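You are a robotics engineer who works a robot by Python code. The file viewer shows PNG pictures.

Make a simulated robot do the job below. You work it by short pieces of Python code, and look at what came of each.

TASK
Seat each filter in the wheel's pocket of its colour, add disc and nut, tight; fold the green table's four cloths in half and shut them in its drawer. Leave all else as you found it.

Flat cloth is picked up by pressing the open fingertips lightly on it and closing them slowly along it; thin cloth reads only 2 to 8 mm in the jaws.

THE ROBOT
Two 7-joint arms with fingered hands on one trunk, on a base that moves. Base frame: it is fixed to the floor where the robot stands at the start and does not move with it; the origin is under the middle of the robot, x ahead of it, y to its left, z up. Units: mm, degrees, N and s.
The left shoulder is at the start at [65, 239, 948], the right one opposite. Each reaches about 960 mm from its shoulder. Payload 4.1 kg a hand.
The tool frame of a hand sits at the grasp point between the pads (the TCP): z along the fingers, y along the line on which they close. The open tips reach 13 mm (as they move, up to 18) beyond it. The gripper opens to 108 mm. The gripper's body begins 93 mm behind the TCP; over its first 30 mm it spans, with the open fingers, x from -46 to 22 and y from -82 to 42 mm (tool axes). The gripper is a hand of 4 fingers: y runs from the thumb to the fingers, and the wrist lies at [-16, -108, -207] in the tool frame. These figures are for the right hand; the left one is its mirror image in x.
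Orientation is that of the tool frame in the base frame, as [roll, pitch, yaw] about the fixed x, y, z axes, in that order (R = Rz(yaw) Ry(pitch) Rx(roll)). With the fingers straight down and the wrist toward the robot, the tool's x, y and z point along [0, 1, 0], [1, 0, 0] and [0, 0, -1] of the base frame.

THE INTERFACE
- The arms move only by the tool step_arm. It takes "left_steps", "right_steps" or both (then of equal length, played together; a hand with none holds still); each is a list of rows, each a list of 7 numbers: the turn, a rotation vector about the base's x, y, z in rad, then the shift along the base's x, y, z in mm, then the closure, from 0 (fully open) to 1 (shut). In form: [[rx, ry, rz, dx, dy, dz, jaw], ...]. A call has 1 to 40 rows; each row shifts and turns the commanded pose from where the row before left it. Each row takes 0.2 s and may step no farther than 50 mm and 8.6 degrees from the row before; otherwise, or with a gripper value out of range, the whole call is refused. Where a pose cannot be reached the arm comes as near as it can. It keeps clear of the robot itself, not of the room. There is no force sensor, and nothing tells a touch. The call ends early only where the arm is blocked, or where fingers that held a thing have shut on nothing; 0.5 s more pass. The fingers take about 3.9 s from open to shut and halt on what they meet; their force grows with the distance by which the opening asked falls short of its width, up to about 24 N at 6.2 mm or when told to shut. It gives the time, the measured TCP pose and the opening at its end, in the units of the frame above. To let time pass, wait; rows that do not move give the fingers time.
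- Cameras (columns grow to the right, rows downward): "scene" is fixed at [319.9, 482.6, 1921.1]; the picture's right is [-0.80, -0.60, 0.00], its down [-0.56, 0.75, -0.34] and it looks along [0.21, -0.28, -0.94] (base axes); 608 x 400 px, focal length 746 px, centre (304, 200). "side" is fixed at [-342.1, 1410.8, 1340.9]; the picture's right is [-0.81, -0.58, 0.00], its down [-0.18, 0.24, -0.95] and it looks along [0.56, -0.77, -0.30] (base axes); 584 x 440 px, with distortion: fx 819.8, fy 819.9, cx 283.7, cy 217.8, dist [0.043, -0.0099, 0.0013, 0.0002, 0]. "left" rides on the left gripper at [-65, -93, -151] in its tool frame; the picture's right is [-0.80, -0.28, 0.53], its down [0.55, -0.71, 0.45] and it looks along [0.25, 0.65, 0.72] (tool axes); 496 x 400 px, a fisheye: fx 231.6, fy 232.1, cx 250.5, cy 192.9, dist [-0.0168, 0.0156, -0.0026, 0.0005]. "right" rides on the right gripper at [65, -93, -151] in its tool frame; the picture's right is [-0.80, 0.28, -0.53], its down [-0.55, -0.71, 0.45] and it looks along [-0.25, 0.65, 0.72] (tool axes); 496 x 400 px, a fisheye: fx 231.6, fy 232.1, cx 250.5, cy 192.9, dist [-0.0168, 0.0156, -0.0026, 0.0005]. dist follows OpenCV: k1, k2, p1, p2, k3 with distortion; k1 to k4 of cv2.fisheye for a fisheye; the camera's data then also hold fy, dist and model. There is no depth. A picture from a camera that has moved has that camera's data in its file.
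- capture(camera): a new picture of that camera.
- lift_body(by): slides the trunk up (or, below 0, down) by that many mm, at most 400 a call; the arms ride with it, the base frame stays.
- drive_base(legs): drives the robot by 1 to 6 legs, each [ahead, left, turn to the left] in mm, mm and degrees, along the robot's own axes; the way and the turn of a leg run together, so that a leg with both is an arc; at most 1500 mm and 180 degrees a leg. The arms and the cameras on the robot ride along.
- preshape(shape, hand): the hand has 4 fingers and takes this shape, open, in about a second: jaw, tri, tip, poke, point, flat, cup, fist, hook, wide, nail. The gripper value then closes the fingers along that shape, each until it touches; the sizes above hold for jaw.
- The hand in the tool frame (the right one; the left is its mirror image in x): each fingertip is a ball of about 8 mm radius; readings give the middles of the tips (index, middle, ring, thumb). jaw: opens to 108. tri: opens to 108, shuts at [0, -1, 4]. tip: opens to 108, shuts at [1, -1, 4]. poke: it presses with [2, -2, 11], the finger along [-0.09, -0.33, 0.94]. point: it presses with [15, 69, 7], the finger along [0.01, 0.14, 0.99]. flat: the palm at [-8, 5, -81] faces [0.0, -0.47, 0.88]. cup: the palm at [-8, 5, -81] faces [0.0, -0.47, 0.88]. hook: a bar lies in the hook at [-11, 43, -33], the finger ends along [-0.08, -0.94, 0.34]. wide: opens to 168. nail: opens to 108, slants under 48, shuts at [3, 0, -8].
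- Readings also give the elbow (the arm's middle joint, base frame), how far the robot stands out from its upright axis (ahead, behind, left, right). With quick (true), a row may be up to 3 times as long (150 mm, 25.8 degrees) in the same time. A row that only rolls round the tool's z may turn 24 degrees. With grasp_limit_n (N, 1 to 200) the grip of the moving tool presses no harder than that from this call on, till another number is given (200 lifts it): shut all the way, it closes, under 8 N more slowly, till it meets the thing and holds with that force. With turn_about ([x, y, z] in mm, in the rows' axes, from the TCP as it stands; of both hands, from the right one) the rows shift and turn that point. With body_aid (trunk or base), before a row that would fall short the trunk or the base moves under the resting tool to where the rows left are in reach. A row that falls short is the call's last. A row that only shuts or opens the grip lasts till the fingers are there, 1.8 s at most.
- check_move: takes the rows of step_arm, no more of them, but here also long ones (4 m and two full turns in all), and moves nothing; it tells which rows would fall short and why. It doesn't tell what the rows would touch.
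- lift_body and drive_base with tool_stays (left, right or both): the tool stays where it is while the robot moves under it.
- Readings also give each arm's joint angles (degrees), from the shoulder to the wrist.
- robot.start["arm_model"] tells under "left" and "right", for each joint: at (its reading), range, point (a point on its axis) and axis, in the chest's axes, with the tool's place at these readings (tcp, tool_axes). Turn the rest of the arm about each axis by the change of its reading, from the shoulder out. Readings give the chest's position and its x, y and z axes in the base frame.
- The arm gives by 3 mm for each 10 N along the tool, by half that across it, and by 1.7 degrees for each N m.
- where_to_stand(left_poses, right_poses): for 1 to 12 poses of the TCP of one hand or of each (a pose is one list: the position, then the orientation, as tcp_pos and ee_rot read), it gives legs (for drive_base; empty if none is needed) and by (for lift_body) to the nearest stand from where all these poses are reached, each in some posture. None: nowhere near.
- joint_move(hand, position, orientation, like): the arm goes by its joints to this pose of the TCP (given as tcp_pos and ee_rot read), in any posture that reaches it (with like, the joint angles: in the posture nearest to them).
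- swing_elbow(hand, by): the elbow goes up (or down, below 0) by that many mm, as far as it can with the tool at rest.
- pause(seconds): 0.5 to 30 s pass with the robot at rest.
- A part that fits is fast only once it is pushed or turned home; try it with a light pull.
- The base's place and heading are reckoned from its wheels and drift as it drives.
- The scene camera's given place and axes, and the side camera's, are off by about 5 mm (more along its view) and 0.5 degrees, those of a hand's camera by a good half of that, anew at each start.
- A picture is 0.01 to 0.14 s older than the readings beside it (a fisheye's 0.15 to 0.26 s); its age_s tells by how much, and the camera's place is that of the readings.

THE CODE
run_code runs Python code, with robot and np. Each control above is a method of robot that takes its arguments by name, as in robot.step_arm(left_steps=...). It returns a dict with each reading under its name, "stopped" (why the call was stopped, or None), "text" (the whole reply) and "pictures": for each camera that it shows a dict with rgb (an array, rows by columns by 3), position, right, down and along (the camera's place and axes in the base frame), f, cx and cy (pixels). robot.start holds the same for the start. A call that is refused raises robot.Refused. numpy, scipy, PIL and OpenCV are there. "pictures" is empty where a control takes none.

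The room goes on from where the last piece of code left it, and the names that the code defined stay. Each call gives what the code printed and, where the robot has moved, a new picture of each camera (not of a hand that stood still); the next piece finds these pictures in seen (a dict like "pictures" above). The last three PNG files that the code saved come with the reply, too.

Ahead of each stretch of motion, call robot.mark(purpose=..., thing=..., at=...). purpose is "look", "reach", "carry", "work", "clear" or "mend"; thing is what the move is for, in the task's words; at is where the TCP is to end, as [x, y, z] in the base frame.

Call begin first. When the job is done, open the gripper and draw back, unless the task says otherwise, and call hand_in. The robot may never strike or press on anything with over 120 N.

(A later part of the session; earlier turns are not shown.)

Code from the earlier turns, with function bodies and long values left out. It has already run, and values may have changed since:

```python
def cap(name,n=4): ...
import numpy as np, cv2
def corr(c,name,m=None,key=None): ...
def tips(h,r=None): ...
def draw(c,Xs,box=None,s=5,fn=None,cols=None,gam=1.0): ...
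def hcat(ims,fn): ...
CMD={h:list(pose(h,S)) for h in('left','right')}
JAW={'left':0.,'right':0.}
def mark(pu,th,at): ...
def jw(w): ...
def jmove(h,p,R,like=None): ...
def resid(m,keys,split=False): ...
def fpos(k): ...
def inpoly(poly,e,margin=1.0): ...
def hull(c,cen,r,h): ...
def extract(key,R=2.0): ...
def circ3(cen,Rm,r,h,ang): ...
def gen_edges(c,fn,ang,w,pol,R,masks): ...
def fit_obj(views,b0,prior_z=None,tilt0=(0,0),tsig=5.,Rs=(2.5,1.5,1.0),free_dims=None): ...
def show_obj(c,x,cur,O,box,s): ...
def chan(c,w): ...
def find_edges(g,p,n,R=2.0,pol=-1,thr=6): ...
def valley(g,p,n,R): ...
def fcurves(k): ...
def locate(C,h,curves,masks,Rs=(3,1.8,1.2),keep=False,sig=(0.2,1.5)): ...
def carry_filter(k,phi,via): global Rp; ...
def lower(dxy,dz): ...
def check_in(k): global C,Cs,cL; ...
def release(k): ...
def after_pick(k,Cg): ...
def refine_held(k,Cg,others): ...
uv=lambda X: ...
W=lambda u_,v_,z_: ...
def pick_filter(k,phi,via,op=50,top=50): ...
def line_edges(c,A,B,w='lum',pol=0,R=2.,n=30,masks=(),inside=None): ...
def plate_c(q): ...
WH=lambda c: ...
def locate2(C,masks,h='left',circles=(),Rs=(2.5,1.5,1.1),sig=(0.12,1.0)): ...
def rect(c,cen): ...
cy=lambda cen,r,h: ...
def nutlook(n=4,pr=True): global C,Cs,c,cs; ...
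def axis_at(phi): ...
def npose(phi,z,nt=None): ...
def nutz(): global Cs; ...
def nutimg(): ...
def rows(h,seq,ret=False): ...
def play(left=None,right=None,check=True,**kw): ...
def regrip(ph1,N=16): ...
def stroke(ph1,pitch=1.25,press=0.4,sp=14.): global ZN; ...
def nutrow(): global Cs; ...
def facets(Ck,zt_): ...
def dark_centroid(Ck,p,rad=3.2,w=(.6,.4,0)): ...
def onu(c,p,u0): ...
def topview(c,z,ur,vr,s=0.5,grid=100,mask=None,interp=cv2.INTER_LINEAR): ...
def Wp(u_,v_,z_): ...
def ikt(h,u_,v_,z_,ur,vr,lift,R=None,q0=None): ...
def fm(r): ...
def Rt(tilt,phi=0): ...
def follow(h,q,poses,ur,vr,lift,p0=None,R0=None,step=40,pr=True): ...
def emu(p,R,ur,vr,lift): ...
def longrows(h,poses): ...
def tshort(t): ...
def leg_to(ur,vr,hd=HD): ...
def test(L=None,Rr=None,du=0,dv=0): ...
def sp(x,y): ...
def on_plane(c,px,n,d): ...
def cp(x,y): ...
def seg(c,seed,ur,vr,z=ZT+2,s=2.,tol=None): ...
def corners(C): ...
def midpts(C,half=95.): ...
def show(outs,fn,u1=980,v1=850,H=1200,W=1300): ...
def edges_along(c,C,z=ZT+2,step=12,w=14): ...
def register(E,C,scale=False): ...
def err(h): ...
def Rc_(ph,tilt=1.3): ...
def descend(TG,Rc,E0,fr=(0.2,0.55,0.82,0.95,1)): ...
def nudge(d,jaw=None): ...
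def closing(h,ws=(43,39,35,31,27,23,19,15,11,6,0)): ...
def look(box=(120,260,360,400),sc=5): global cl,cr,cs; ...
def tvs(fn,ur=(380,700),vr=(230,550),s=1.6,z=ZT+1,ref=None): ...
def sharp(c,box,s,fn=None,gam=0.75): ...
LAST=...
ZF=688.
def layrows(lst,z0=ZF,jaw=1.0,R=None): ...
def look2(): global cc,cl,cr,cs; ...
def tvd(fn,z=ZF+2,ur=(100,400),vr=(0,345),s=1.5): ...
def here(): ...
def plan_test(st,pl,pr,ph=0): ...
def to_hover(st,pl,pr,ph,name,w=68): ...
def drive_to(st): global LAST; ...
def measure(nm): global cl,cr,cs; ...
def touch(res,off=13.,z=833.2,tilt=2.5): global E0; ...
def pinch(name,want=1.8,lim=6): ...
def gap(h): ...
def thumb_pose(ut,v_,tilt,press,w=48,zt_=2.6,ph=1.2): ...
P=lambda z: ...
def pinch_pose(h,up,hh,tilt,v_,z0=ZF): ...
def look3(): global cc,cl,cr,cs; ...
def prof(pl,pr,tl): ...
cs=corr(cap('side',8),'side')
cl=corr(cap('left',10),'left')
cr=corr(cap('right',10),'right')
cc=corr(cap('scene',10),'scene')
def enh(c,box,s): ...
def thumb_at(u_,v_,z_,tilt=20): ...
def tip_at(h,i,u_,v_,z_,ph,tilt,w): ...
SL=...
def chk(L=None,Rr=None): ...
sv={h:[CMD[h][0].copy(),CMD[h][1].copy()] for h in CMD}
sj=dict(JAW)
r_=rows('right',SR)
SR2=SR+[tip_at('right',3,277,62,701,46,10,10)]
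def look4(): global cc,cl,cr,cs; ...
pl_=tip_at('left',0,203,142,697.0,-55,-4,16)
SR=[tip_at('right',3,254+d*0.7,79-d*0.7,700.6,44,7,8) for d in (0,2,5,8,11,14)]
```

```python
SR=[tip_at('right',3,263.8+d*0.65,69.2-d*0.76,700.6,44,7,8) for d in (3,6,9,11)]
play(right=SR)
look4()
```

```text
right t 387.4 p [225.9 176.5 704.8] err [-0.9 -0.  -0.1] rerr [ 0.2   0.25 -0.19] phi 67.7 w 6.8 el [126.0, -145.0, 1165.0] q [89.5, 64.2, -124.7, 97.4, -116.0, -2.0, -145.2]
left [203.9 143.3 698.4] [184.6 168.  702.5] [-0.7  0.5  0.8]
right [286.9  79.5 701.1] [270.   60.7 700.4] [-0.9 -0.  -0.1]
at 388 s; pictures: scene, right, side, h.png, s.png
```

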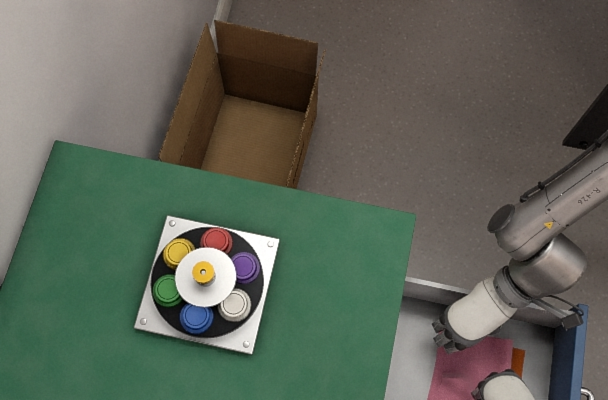

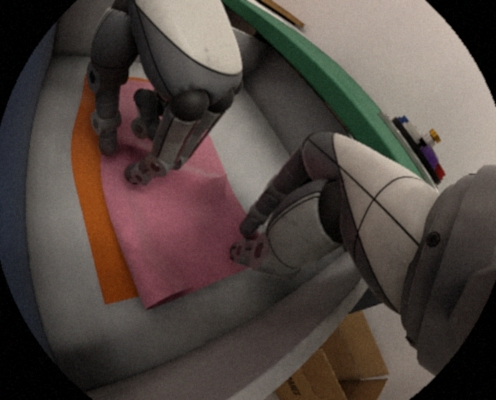

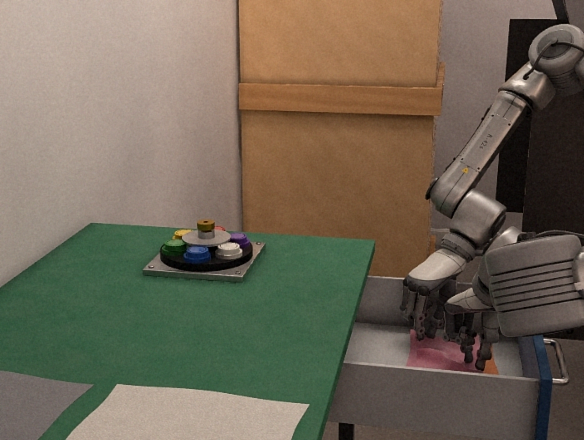

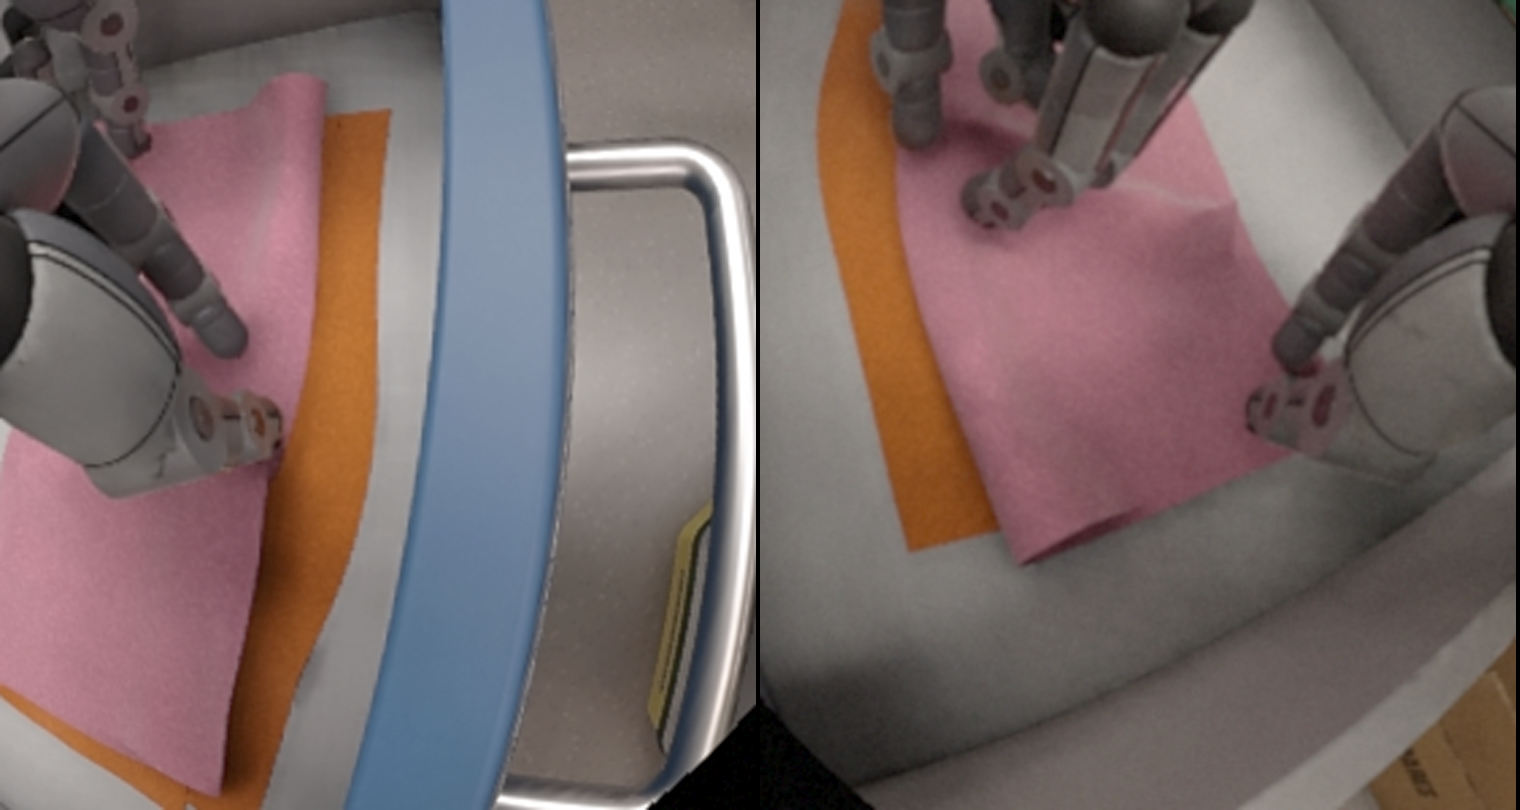

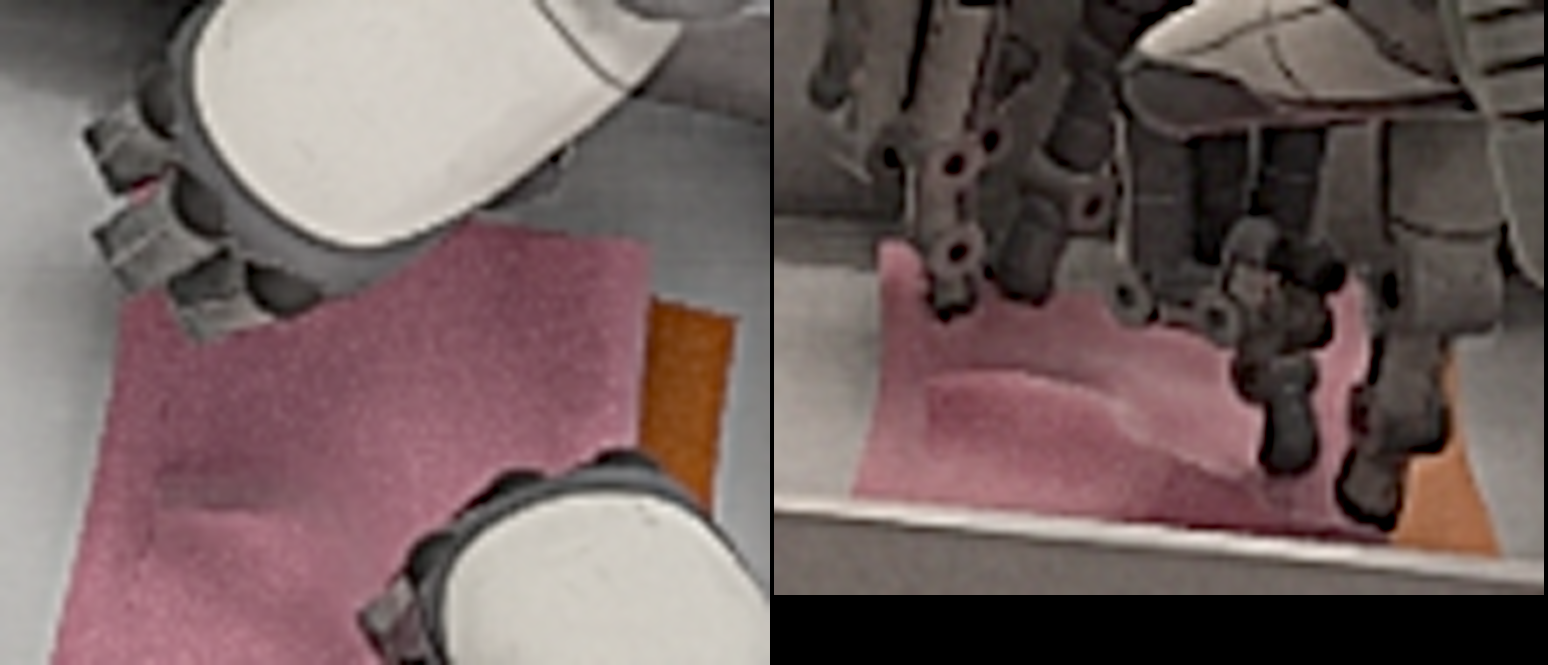

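```python
SR=[tip_at('right',3,*a) for a in [(270,61,706,44,7,8),(268,62,718,43,7,8),(262,66,736,37,6,14),(255,70,756,29,5,20),(250,74,778,21,4,26),(248,77,800,13,3,32),(250,79,824,6,2,38),(254,80,846,1,1,38),(262,80,866,0,1,38)]]
SL=[tip_at('left',0,*a) for a in [(203,142,702,-55,-4,16),(204,146,714,-54,-4,16),(212,165,734,-47,-3,18),(224,190,756,-39,-2,22),(238,215,778,-31,-1,26),(254,238,800,-23,0,32),(272,255,824,-15,0,38),(292,266,846,-7,1,38),(312,270,866,0,1,38)]]
mark('clear','pink cloth',SL[-1][0])
play(left=SL,right=SR)
look3(); tvd('c.png',z=ZF+10,ur=(140,340),vr=(20,320),s=1.7)
```

```text
left t 390.7 p [151.2 363.7 871.4] err [-0.4  0.4  0.7] rerr [ 0.12 -0.07  0.1 ] phi 24.0 w 36.3 el [-121.0, 635.1, 1092.0] q [83.6, 34.1, -82.0, 118.2, 46.7, -89.7, 103.5]
right t 390.7 p [231.9 190.5 869.2] err [ 0.3 -0.4 -0.1] rerr [0.29 0.13 0.22] phi 24.1 w 36.7 el [106.0, -184.0, 1187.0] q [88.3, 72.2, -87.8, 113.3, -118.6, 59.4, -108.0]
left 54.5 [285.6 271.2 871.4] [-0.4  0.4  0.7] elb [ 147.  630. 1092.]
right 54.1 [289.2  80.2 869.2] [ 0.3 -0.4 -0.1] elb [  22. -211. 1187.]
at 391 s; pictures: scene, right, left, side, h.png, s.png, c.png
```

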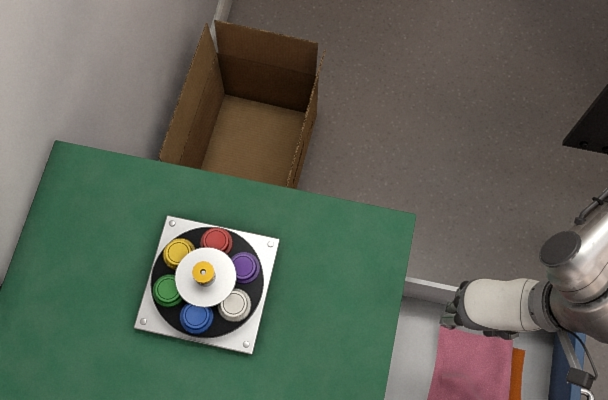

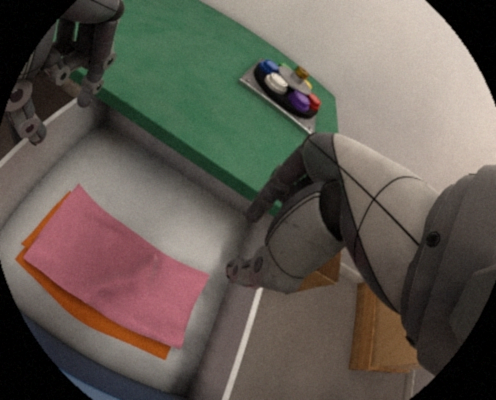

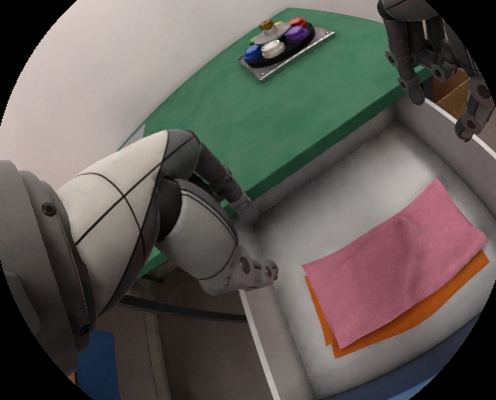

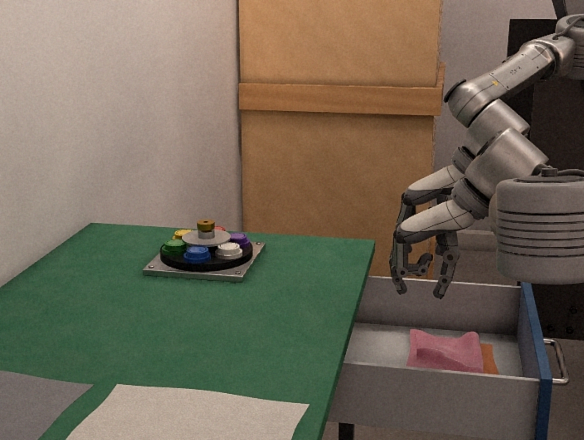

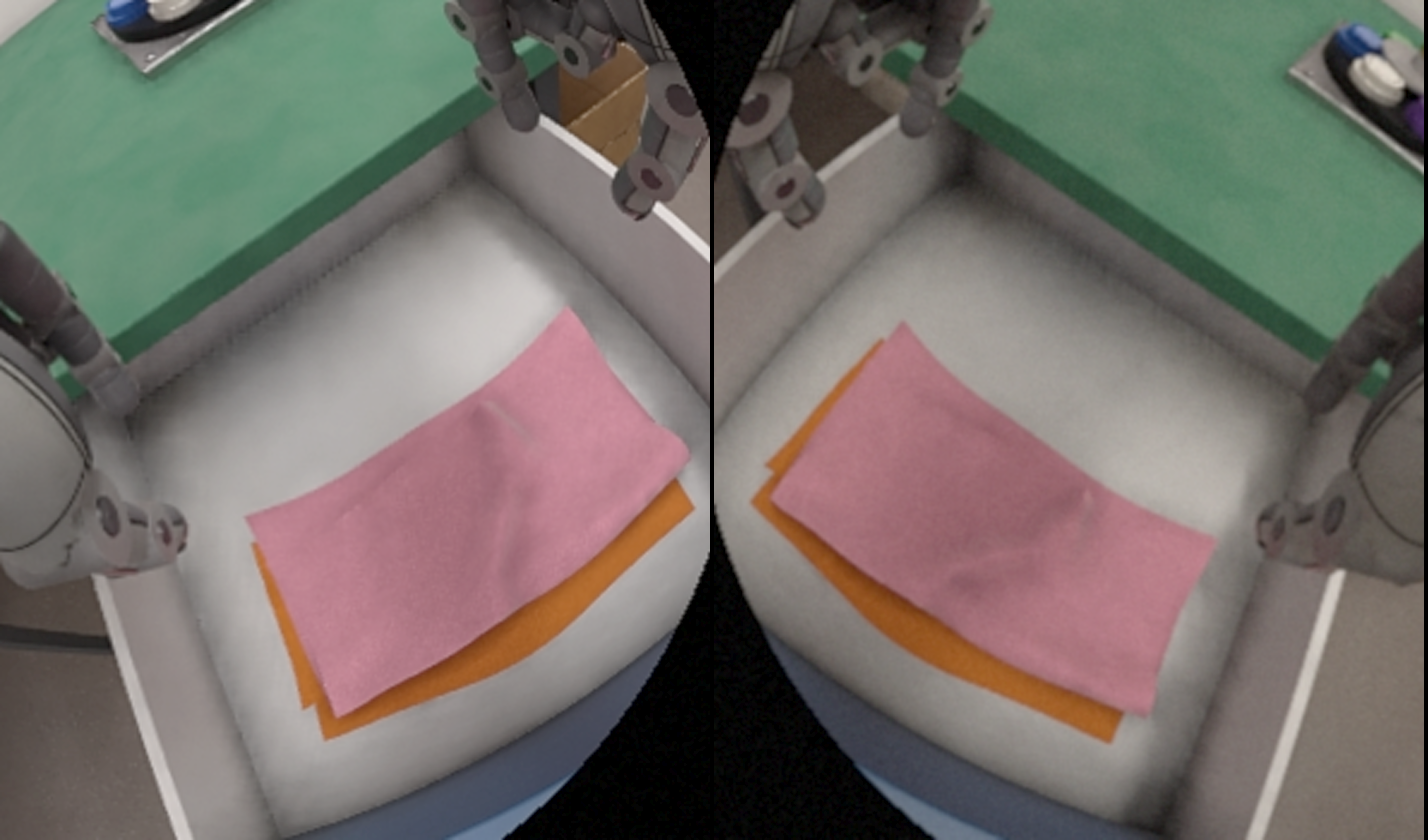

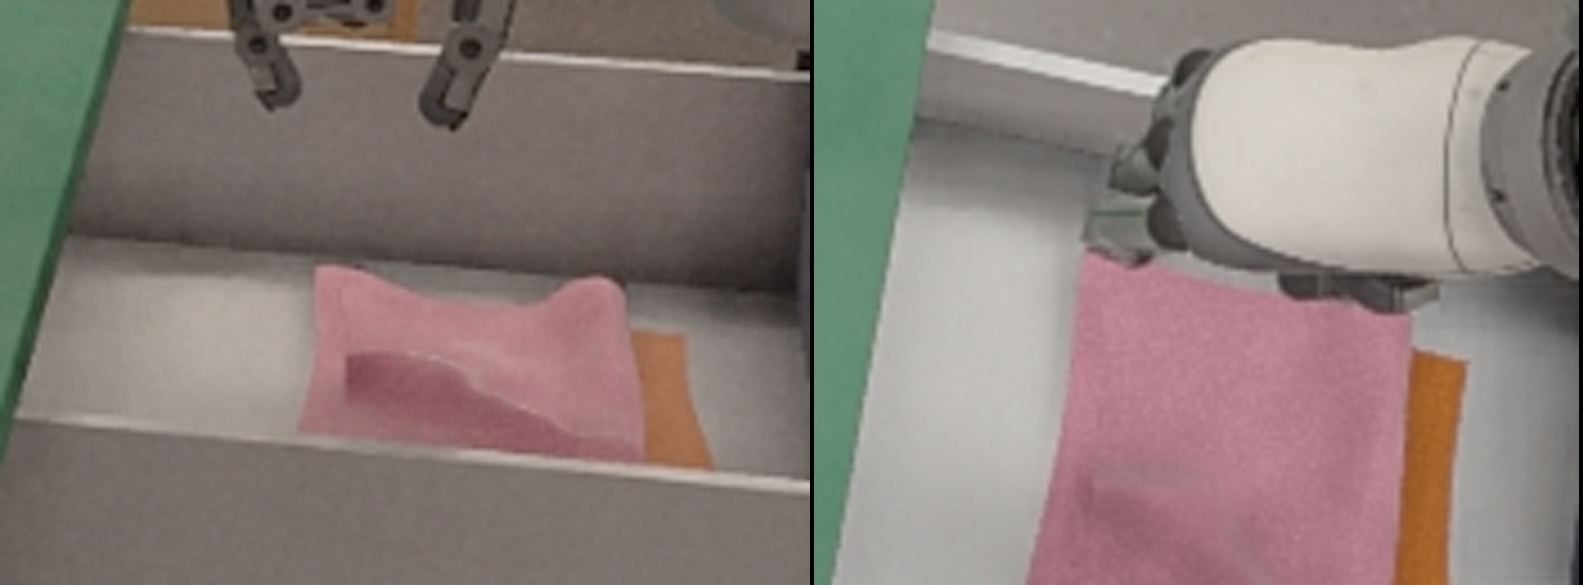

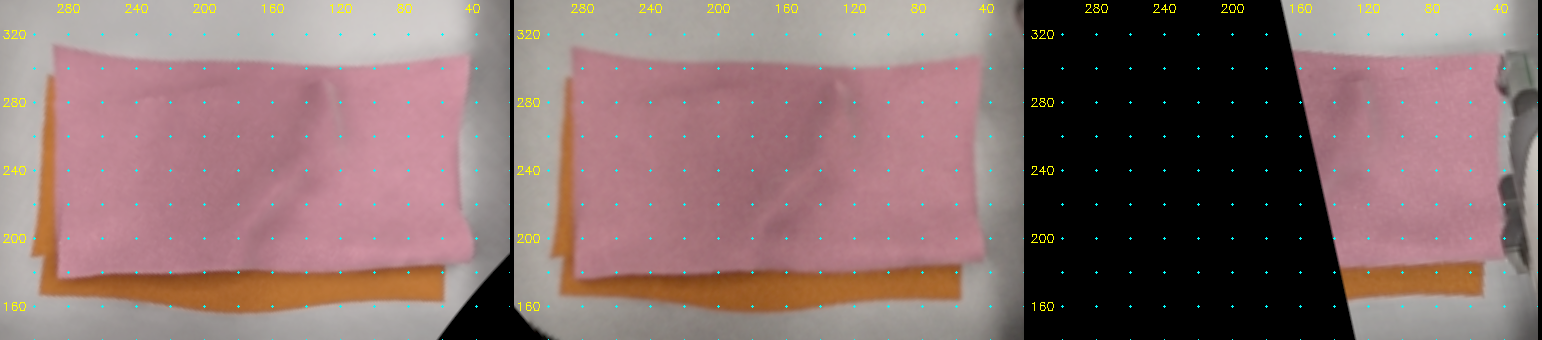

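```python
cl=corr(cap('left',16),'left'); cr=corr(cap('right',16),'right')
def tvf(c,z,ur,vr,s,k=14):
    d=dict(c); g=c['f32'].astype(np.float32).mean(2); d['rgb']=g
    im=topview(d,z,ur,vr,s=s,grid=0,interp=cv2.INTER_CUBIC); im=cv2.GaussianBlur(im,(0,0),s*0.8)
    m=cv2.GaussianBlur(im,(0,0),s*8); o=np.clip((im-m)*k+128,0,255).astype(np.uint8); o=np.repeat(o[...,None],3,2).copy()
    for u_ in range(int(np.ceil(ur[0]/20)*20),ur[1],20): cv2.putText(o,str(u_),(2,int((ur[1]-u_)*s)+4),0,.4,(255,255,0),1); cv2.line(o,(28,int((ur[1]-u_)*s)),(36,int((ur[1]-u_)*s)),(255,255,0))
    for v_ in range(int(np.ceil(vr[0]/40)*40),vr[1],40): cv2.putText(o,str(v_),(int((vr[1]-v_)*s)-12,12),0,.4,(255,255,0),1)
    return o
hcat([tvf(c,ZF+12,(150,330),(25,320),2.7,22) for c in (cl,cr)],'a.png')
hcat([sharp(cl,(290,170,496,370),3.8),sharp(cr,(5,170,220,370),3.8)],'b.png')
```

```text
at 391 s; pictures: a.png, b.png
```

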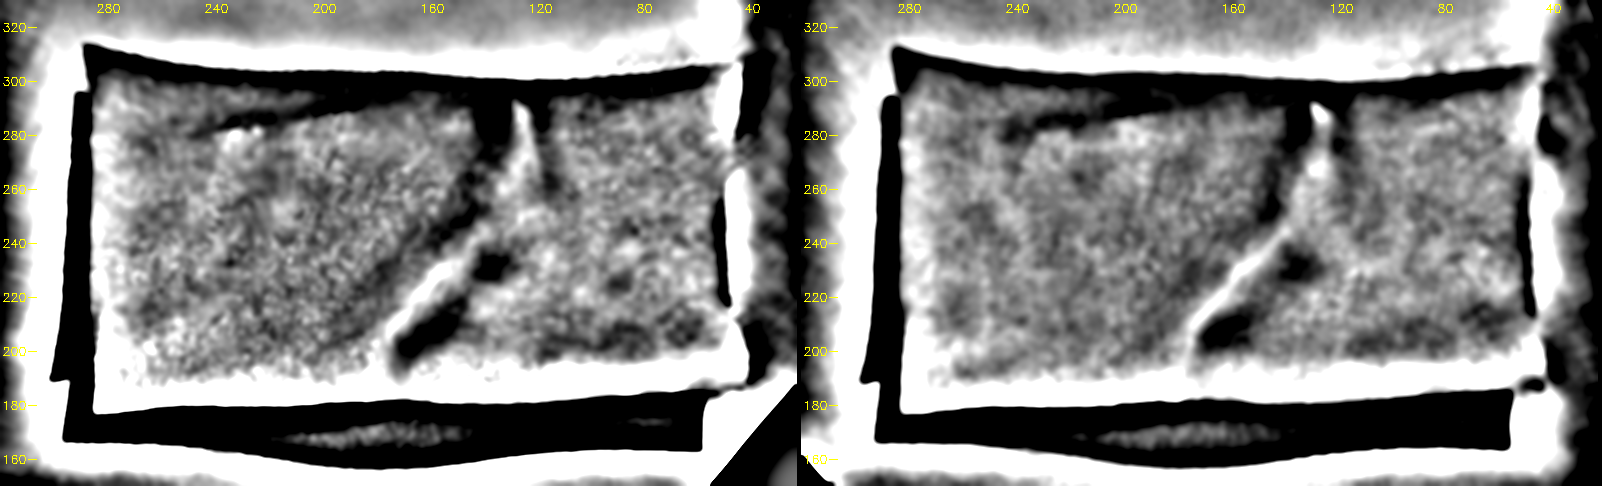

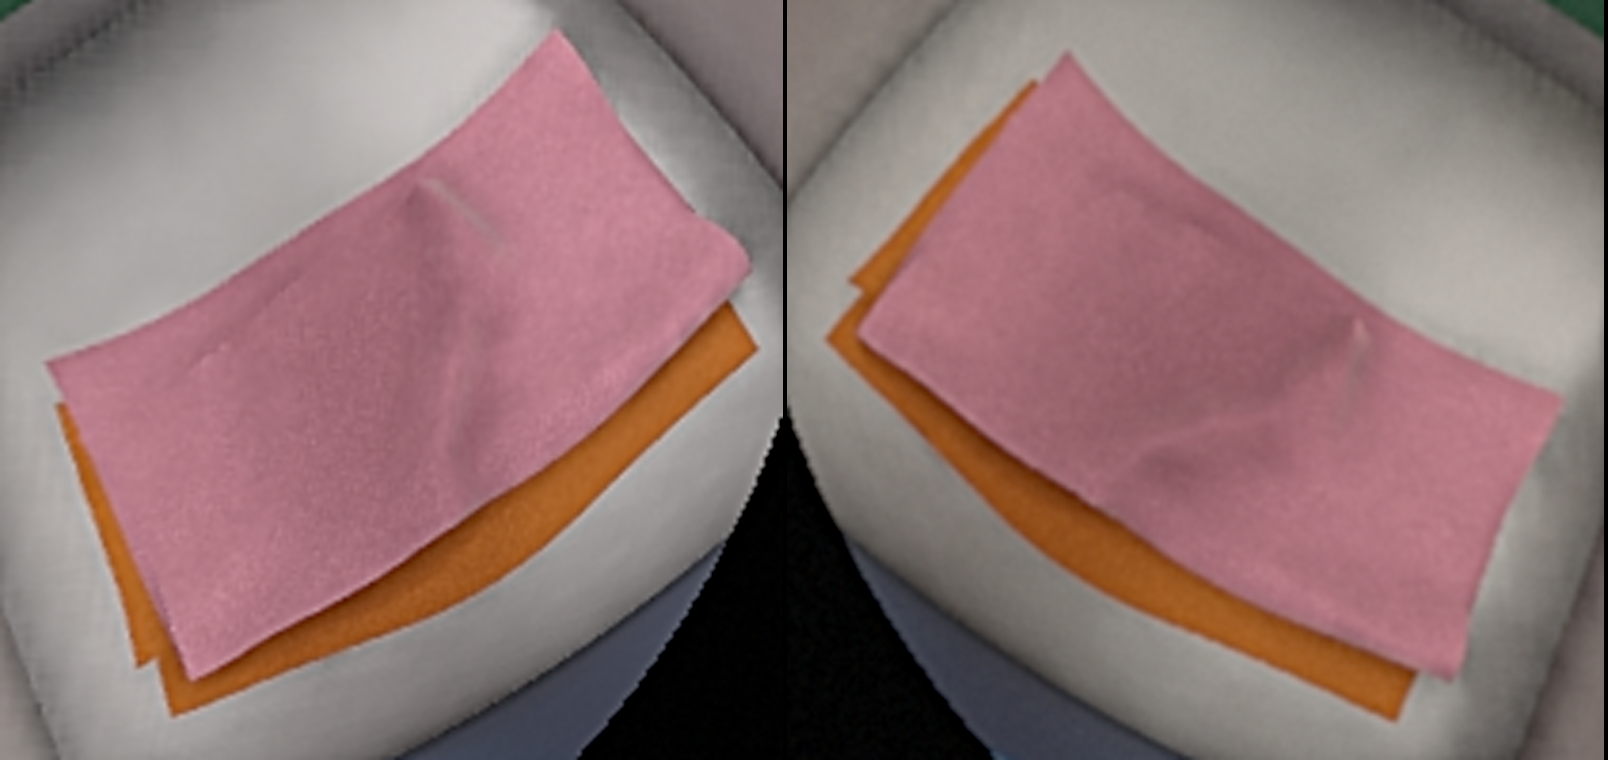

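```python
def span_pose(w,zt_,zi_,ut=171.,vt=250.,ph=17.):
    tilt=np.degrees(np.arcsin((zi_-zt_+2.4)/(w+15.2))); return tip_at('left',3,ut,vt,zt_,ph,tilt,w)
P1=span_pose(58,696,699.5)
SL=[tip_at('left',3,*a) for a in [(243,268,848,3,1,44),(222,264,818,7,2,50),(202,259,786,11,3,56),(186,255,754,14,4,58),(175,251,724,17,4.5,58),(171,250,705,17,4.6,58)]]+[P1,span_pose(58,694.3,697.8)]
print([uv(a[0]).round() for a in SL])
mark('mend','pink cloth',SL[-1][0])
play(left=SL)
def look5():
    global cl,cr,cs
    print(LAST['left_fingertips'][0],LAST['left_fingertips'][3],uv(tips('left')[0]).round(1),uv(tips('left')[3]).round(1),err('left').round(1))
    cl=corr(cap('left',8),'left'); cr=corr(cap('right',8),'right')
    hcat([sharp(cl,(220,130,440,370),3.4),sharp(cr,(5,150,190,350),4)],'h.png')
    a=tvf(cr,ZF+10,(150,330),(120,320),3.5,18); b=(255*(topview(cr,ZF+10,(150,330),(120,320),s=3.5,grid=20)/255.)**0.7).astype(np.uint8); hcat([a,b],'a.png')
look5()
```

```text
[array([273., 269., 851.]), array([255., 267., 822.]), array([237., 265., 791.]), array([222., 263., 759.]), array([210., 261., 730.]), array([206., 260., 711.]), array([206., 260., 702.]), array([206., 260., 700.])]
left t 392.8 p [ 82.2 322.1 701.6] err [-1.1  0.7  1.5] rerr [-0.2   0.4  -0.12] phi 40.8 w 58.7 el [-113.0, 577.0, 963.0] q [69.4, 20.4, -96.6, 115.0, 30.0, -103.3, 130.1]
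[0.1, 36.5, 3.9] [4.7, -36.9, 3.1] [240.7 271.9 700.4] [169.3 255.  695.8] [-1.1  0.7  1.5]
at 393 s; pictures: scene, left, side, h.png, a.png
```

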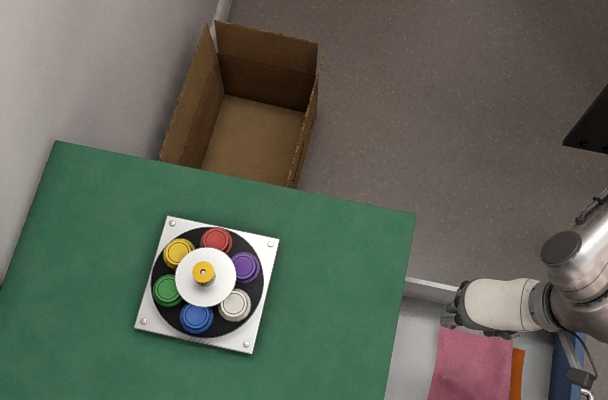

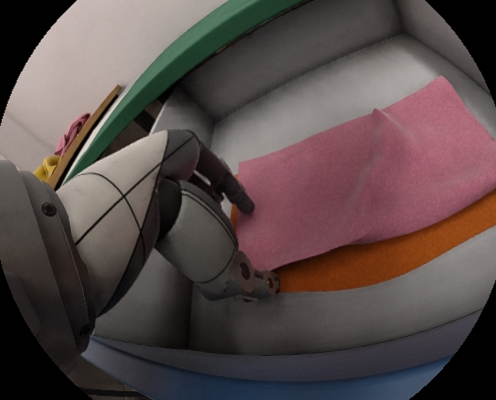

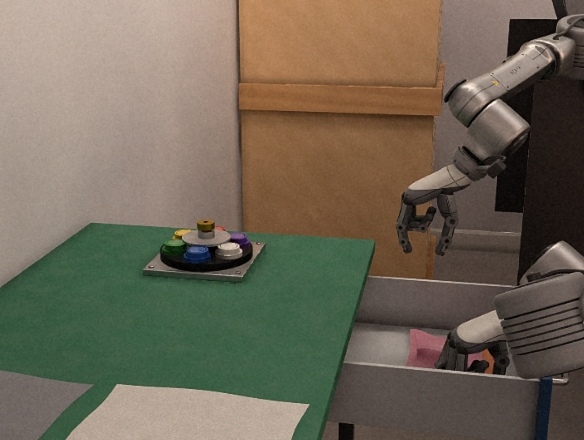

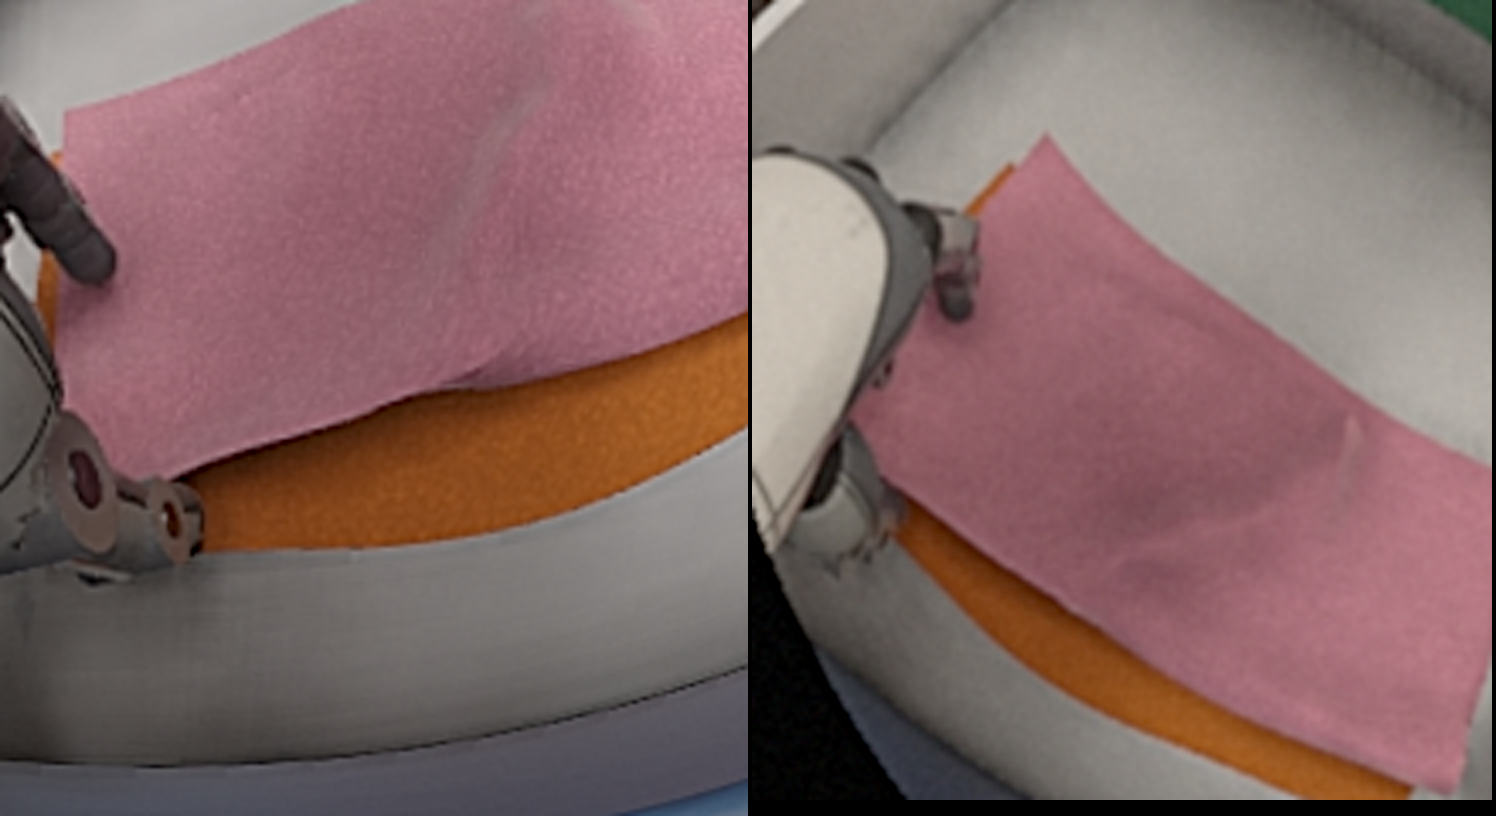

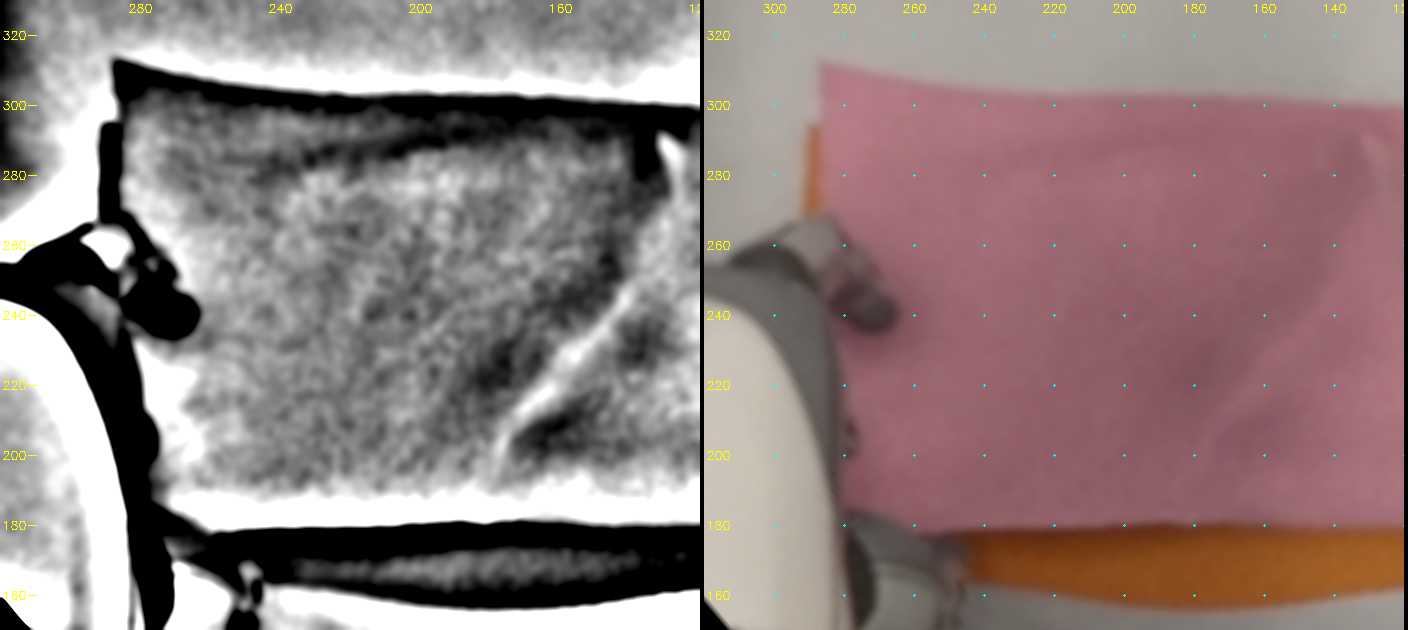

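```python
def span2(w,zt_,zi_,ut=169.8,vt=254.5,ph=17.):
    ti=np.array([0.1,w/2+7.5,3.9-(w-58)*0.045]); tt_=np.array([4.7+(w-58)*0.1,-(w/2+7.9),3.1-(w-58)*0.01])
    tilt=np.degrees(np.arcsin((zi_-zt_+ti[2]-tt_[2])/(w+15.4))); R_=Rc_(ph,tilt)
    return (Wp(ut,vt,zt_)-R_@tt_,R_,jw(w))
SL=[span2(w,694.0,696.8) for w in (58,61.5,65,68.5,72)]
print([uv(a[0]).round(1) for a in SL],uv(CMD['left'][0]).round(1))
ref=(cl,cr)
play(left=SL)
look5()
```

```text
[array([206.3, 260.7, 698.9]), array([208.1, 260.9, 698.8]), array([209.9, 261.1, 698.7]), array([211.6, 261.3, 698.6]), array([213.4, 261.5, 698.5])] [206.4 260.1 700.1]
left t 394.3 p [ 88.2 326.2 699.8] err [-1.   0.7  1.3] rerr [-0.2   0.13 -0.12] phi 40.8 w 77.4 el [-116.0, 583.0, 965.0] q [69.2, 21.5, -95.1, 114.1, 31.6, -100.8, 128.3]
[0.7, 44.7, 5.1] [4.8, -46.3, 2.9] [255.5 276.2 696.1] [167.2 253.6 695.4] [-1.   0.7  1.3]
at 395 s; pictures: scene, left, side, h.png, a.png
```

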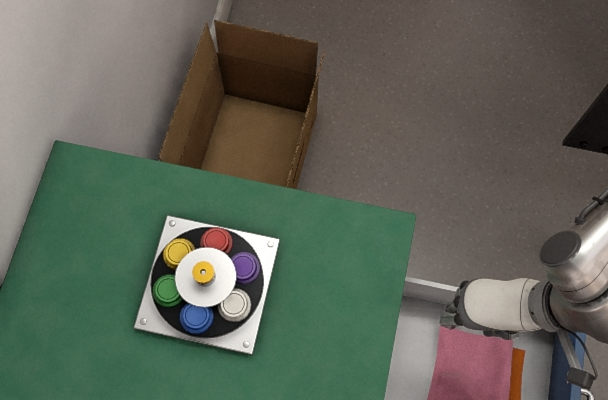

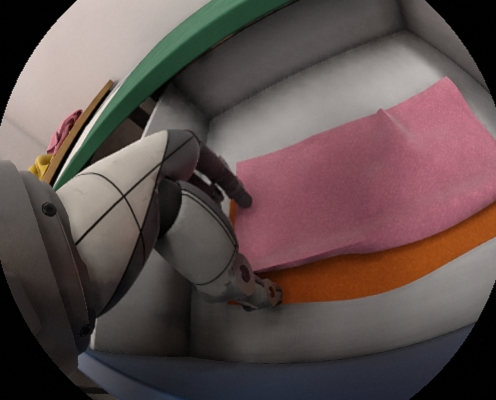

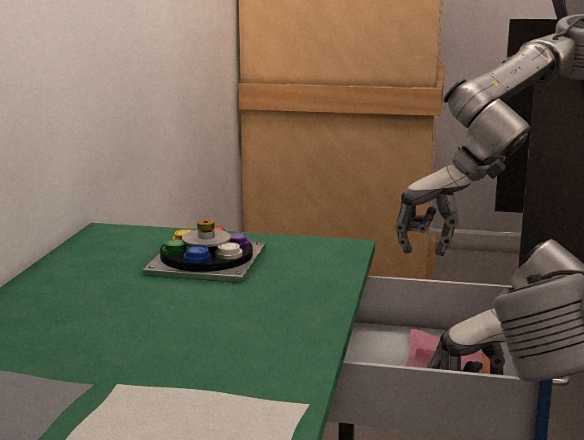

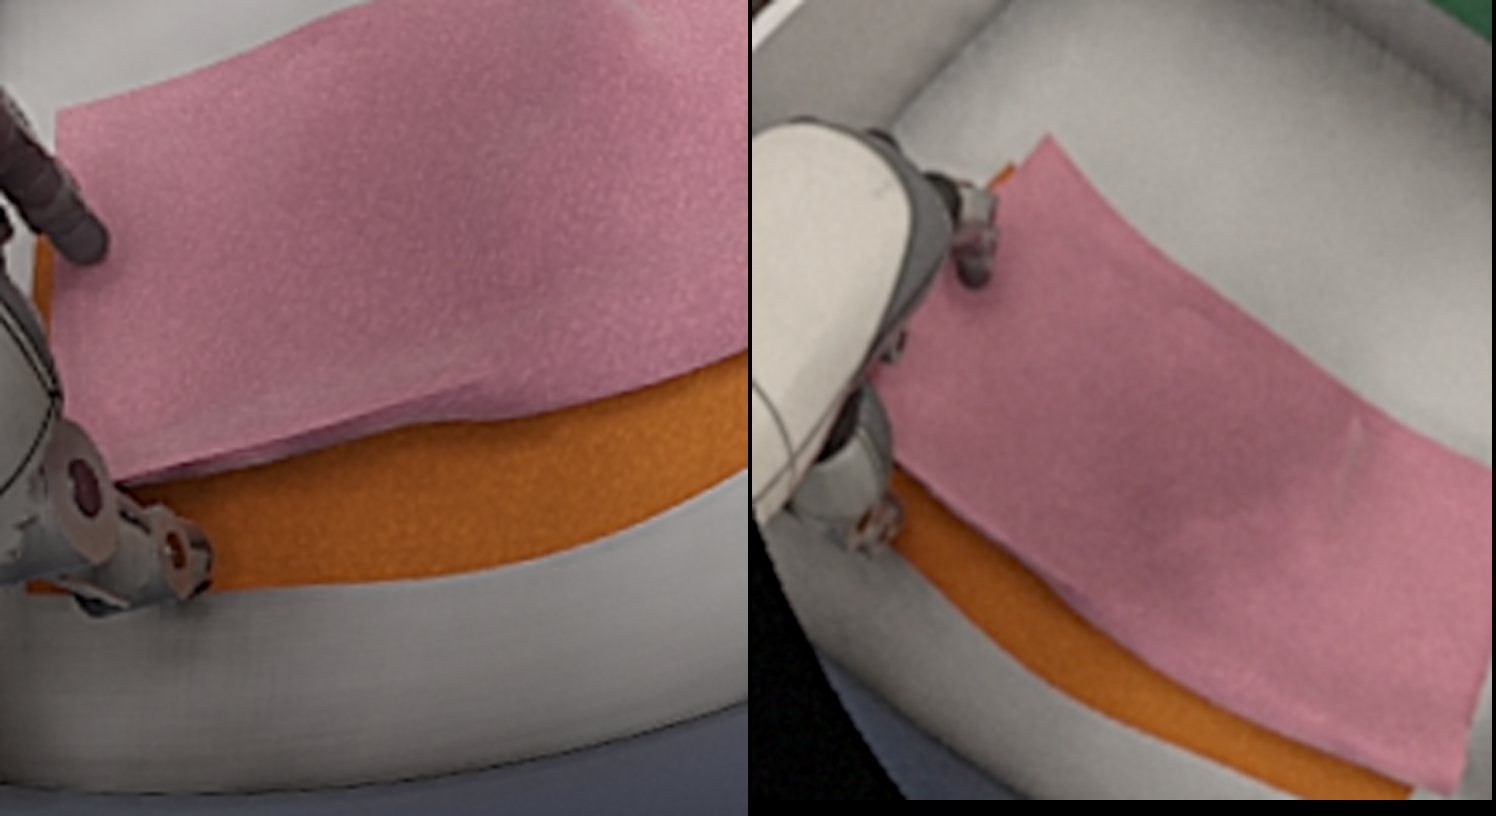

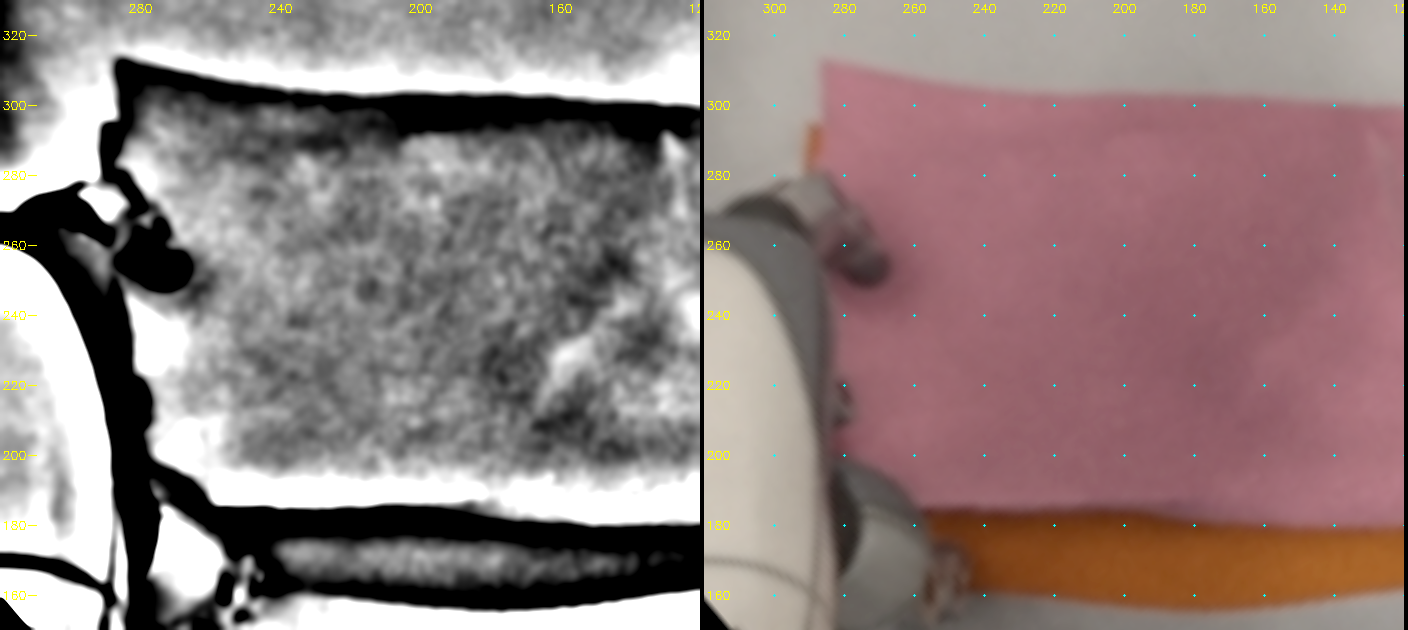

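```python
SL=[span2(w,694.0,z,ut=169.8+d) for w,z,d in ((75,697.2,0.9),(78,697.6,1.8),(81,698.0,2.7),(84,698.6,3.4))]
play(left=SL)
look5()
```

```text
left t 395.7 p [ 96.6 330.5 700.1] err [-1.   0.6  1. ] rerr [-0.27  0.3  -0.22] phi 40.7 w 87.8 el [-116.0, 584.0, 966.0] q [69.4, 21.6, -95.0, 112.8, 31.4, -99.9, 127.3]
[-0.2, 50.3, 4.5] [6.2, -50.3, 2.6] [270.6 277.4 697.5] [172.4 254.5 695.6] [-1.   0.6  1. ]
at 396 s; pictures: scene, left, side, h.png, a.png
```

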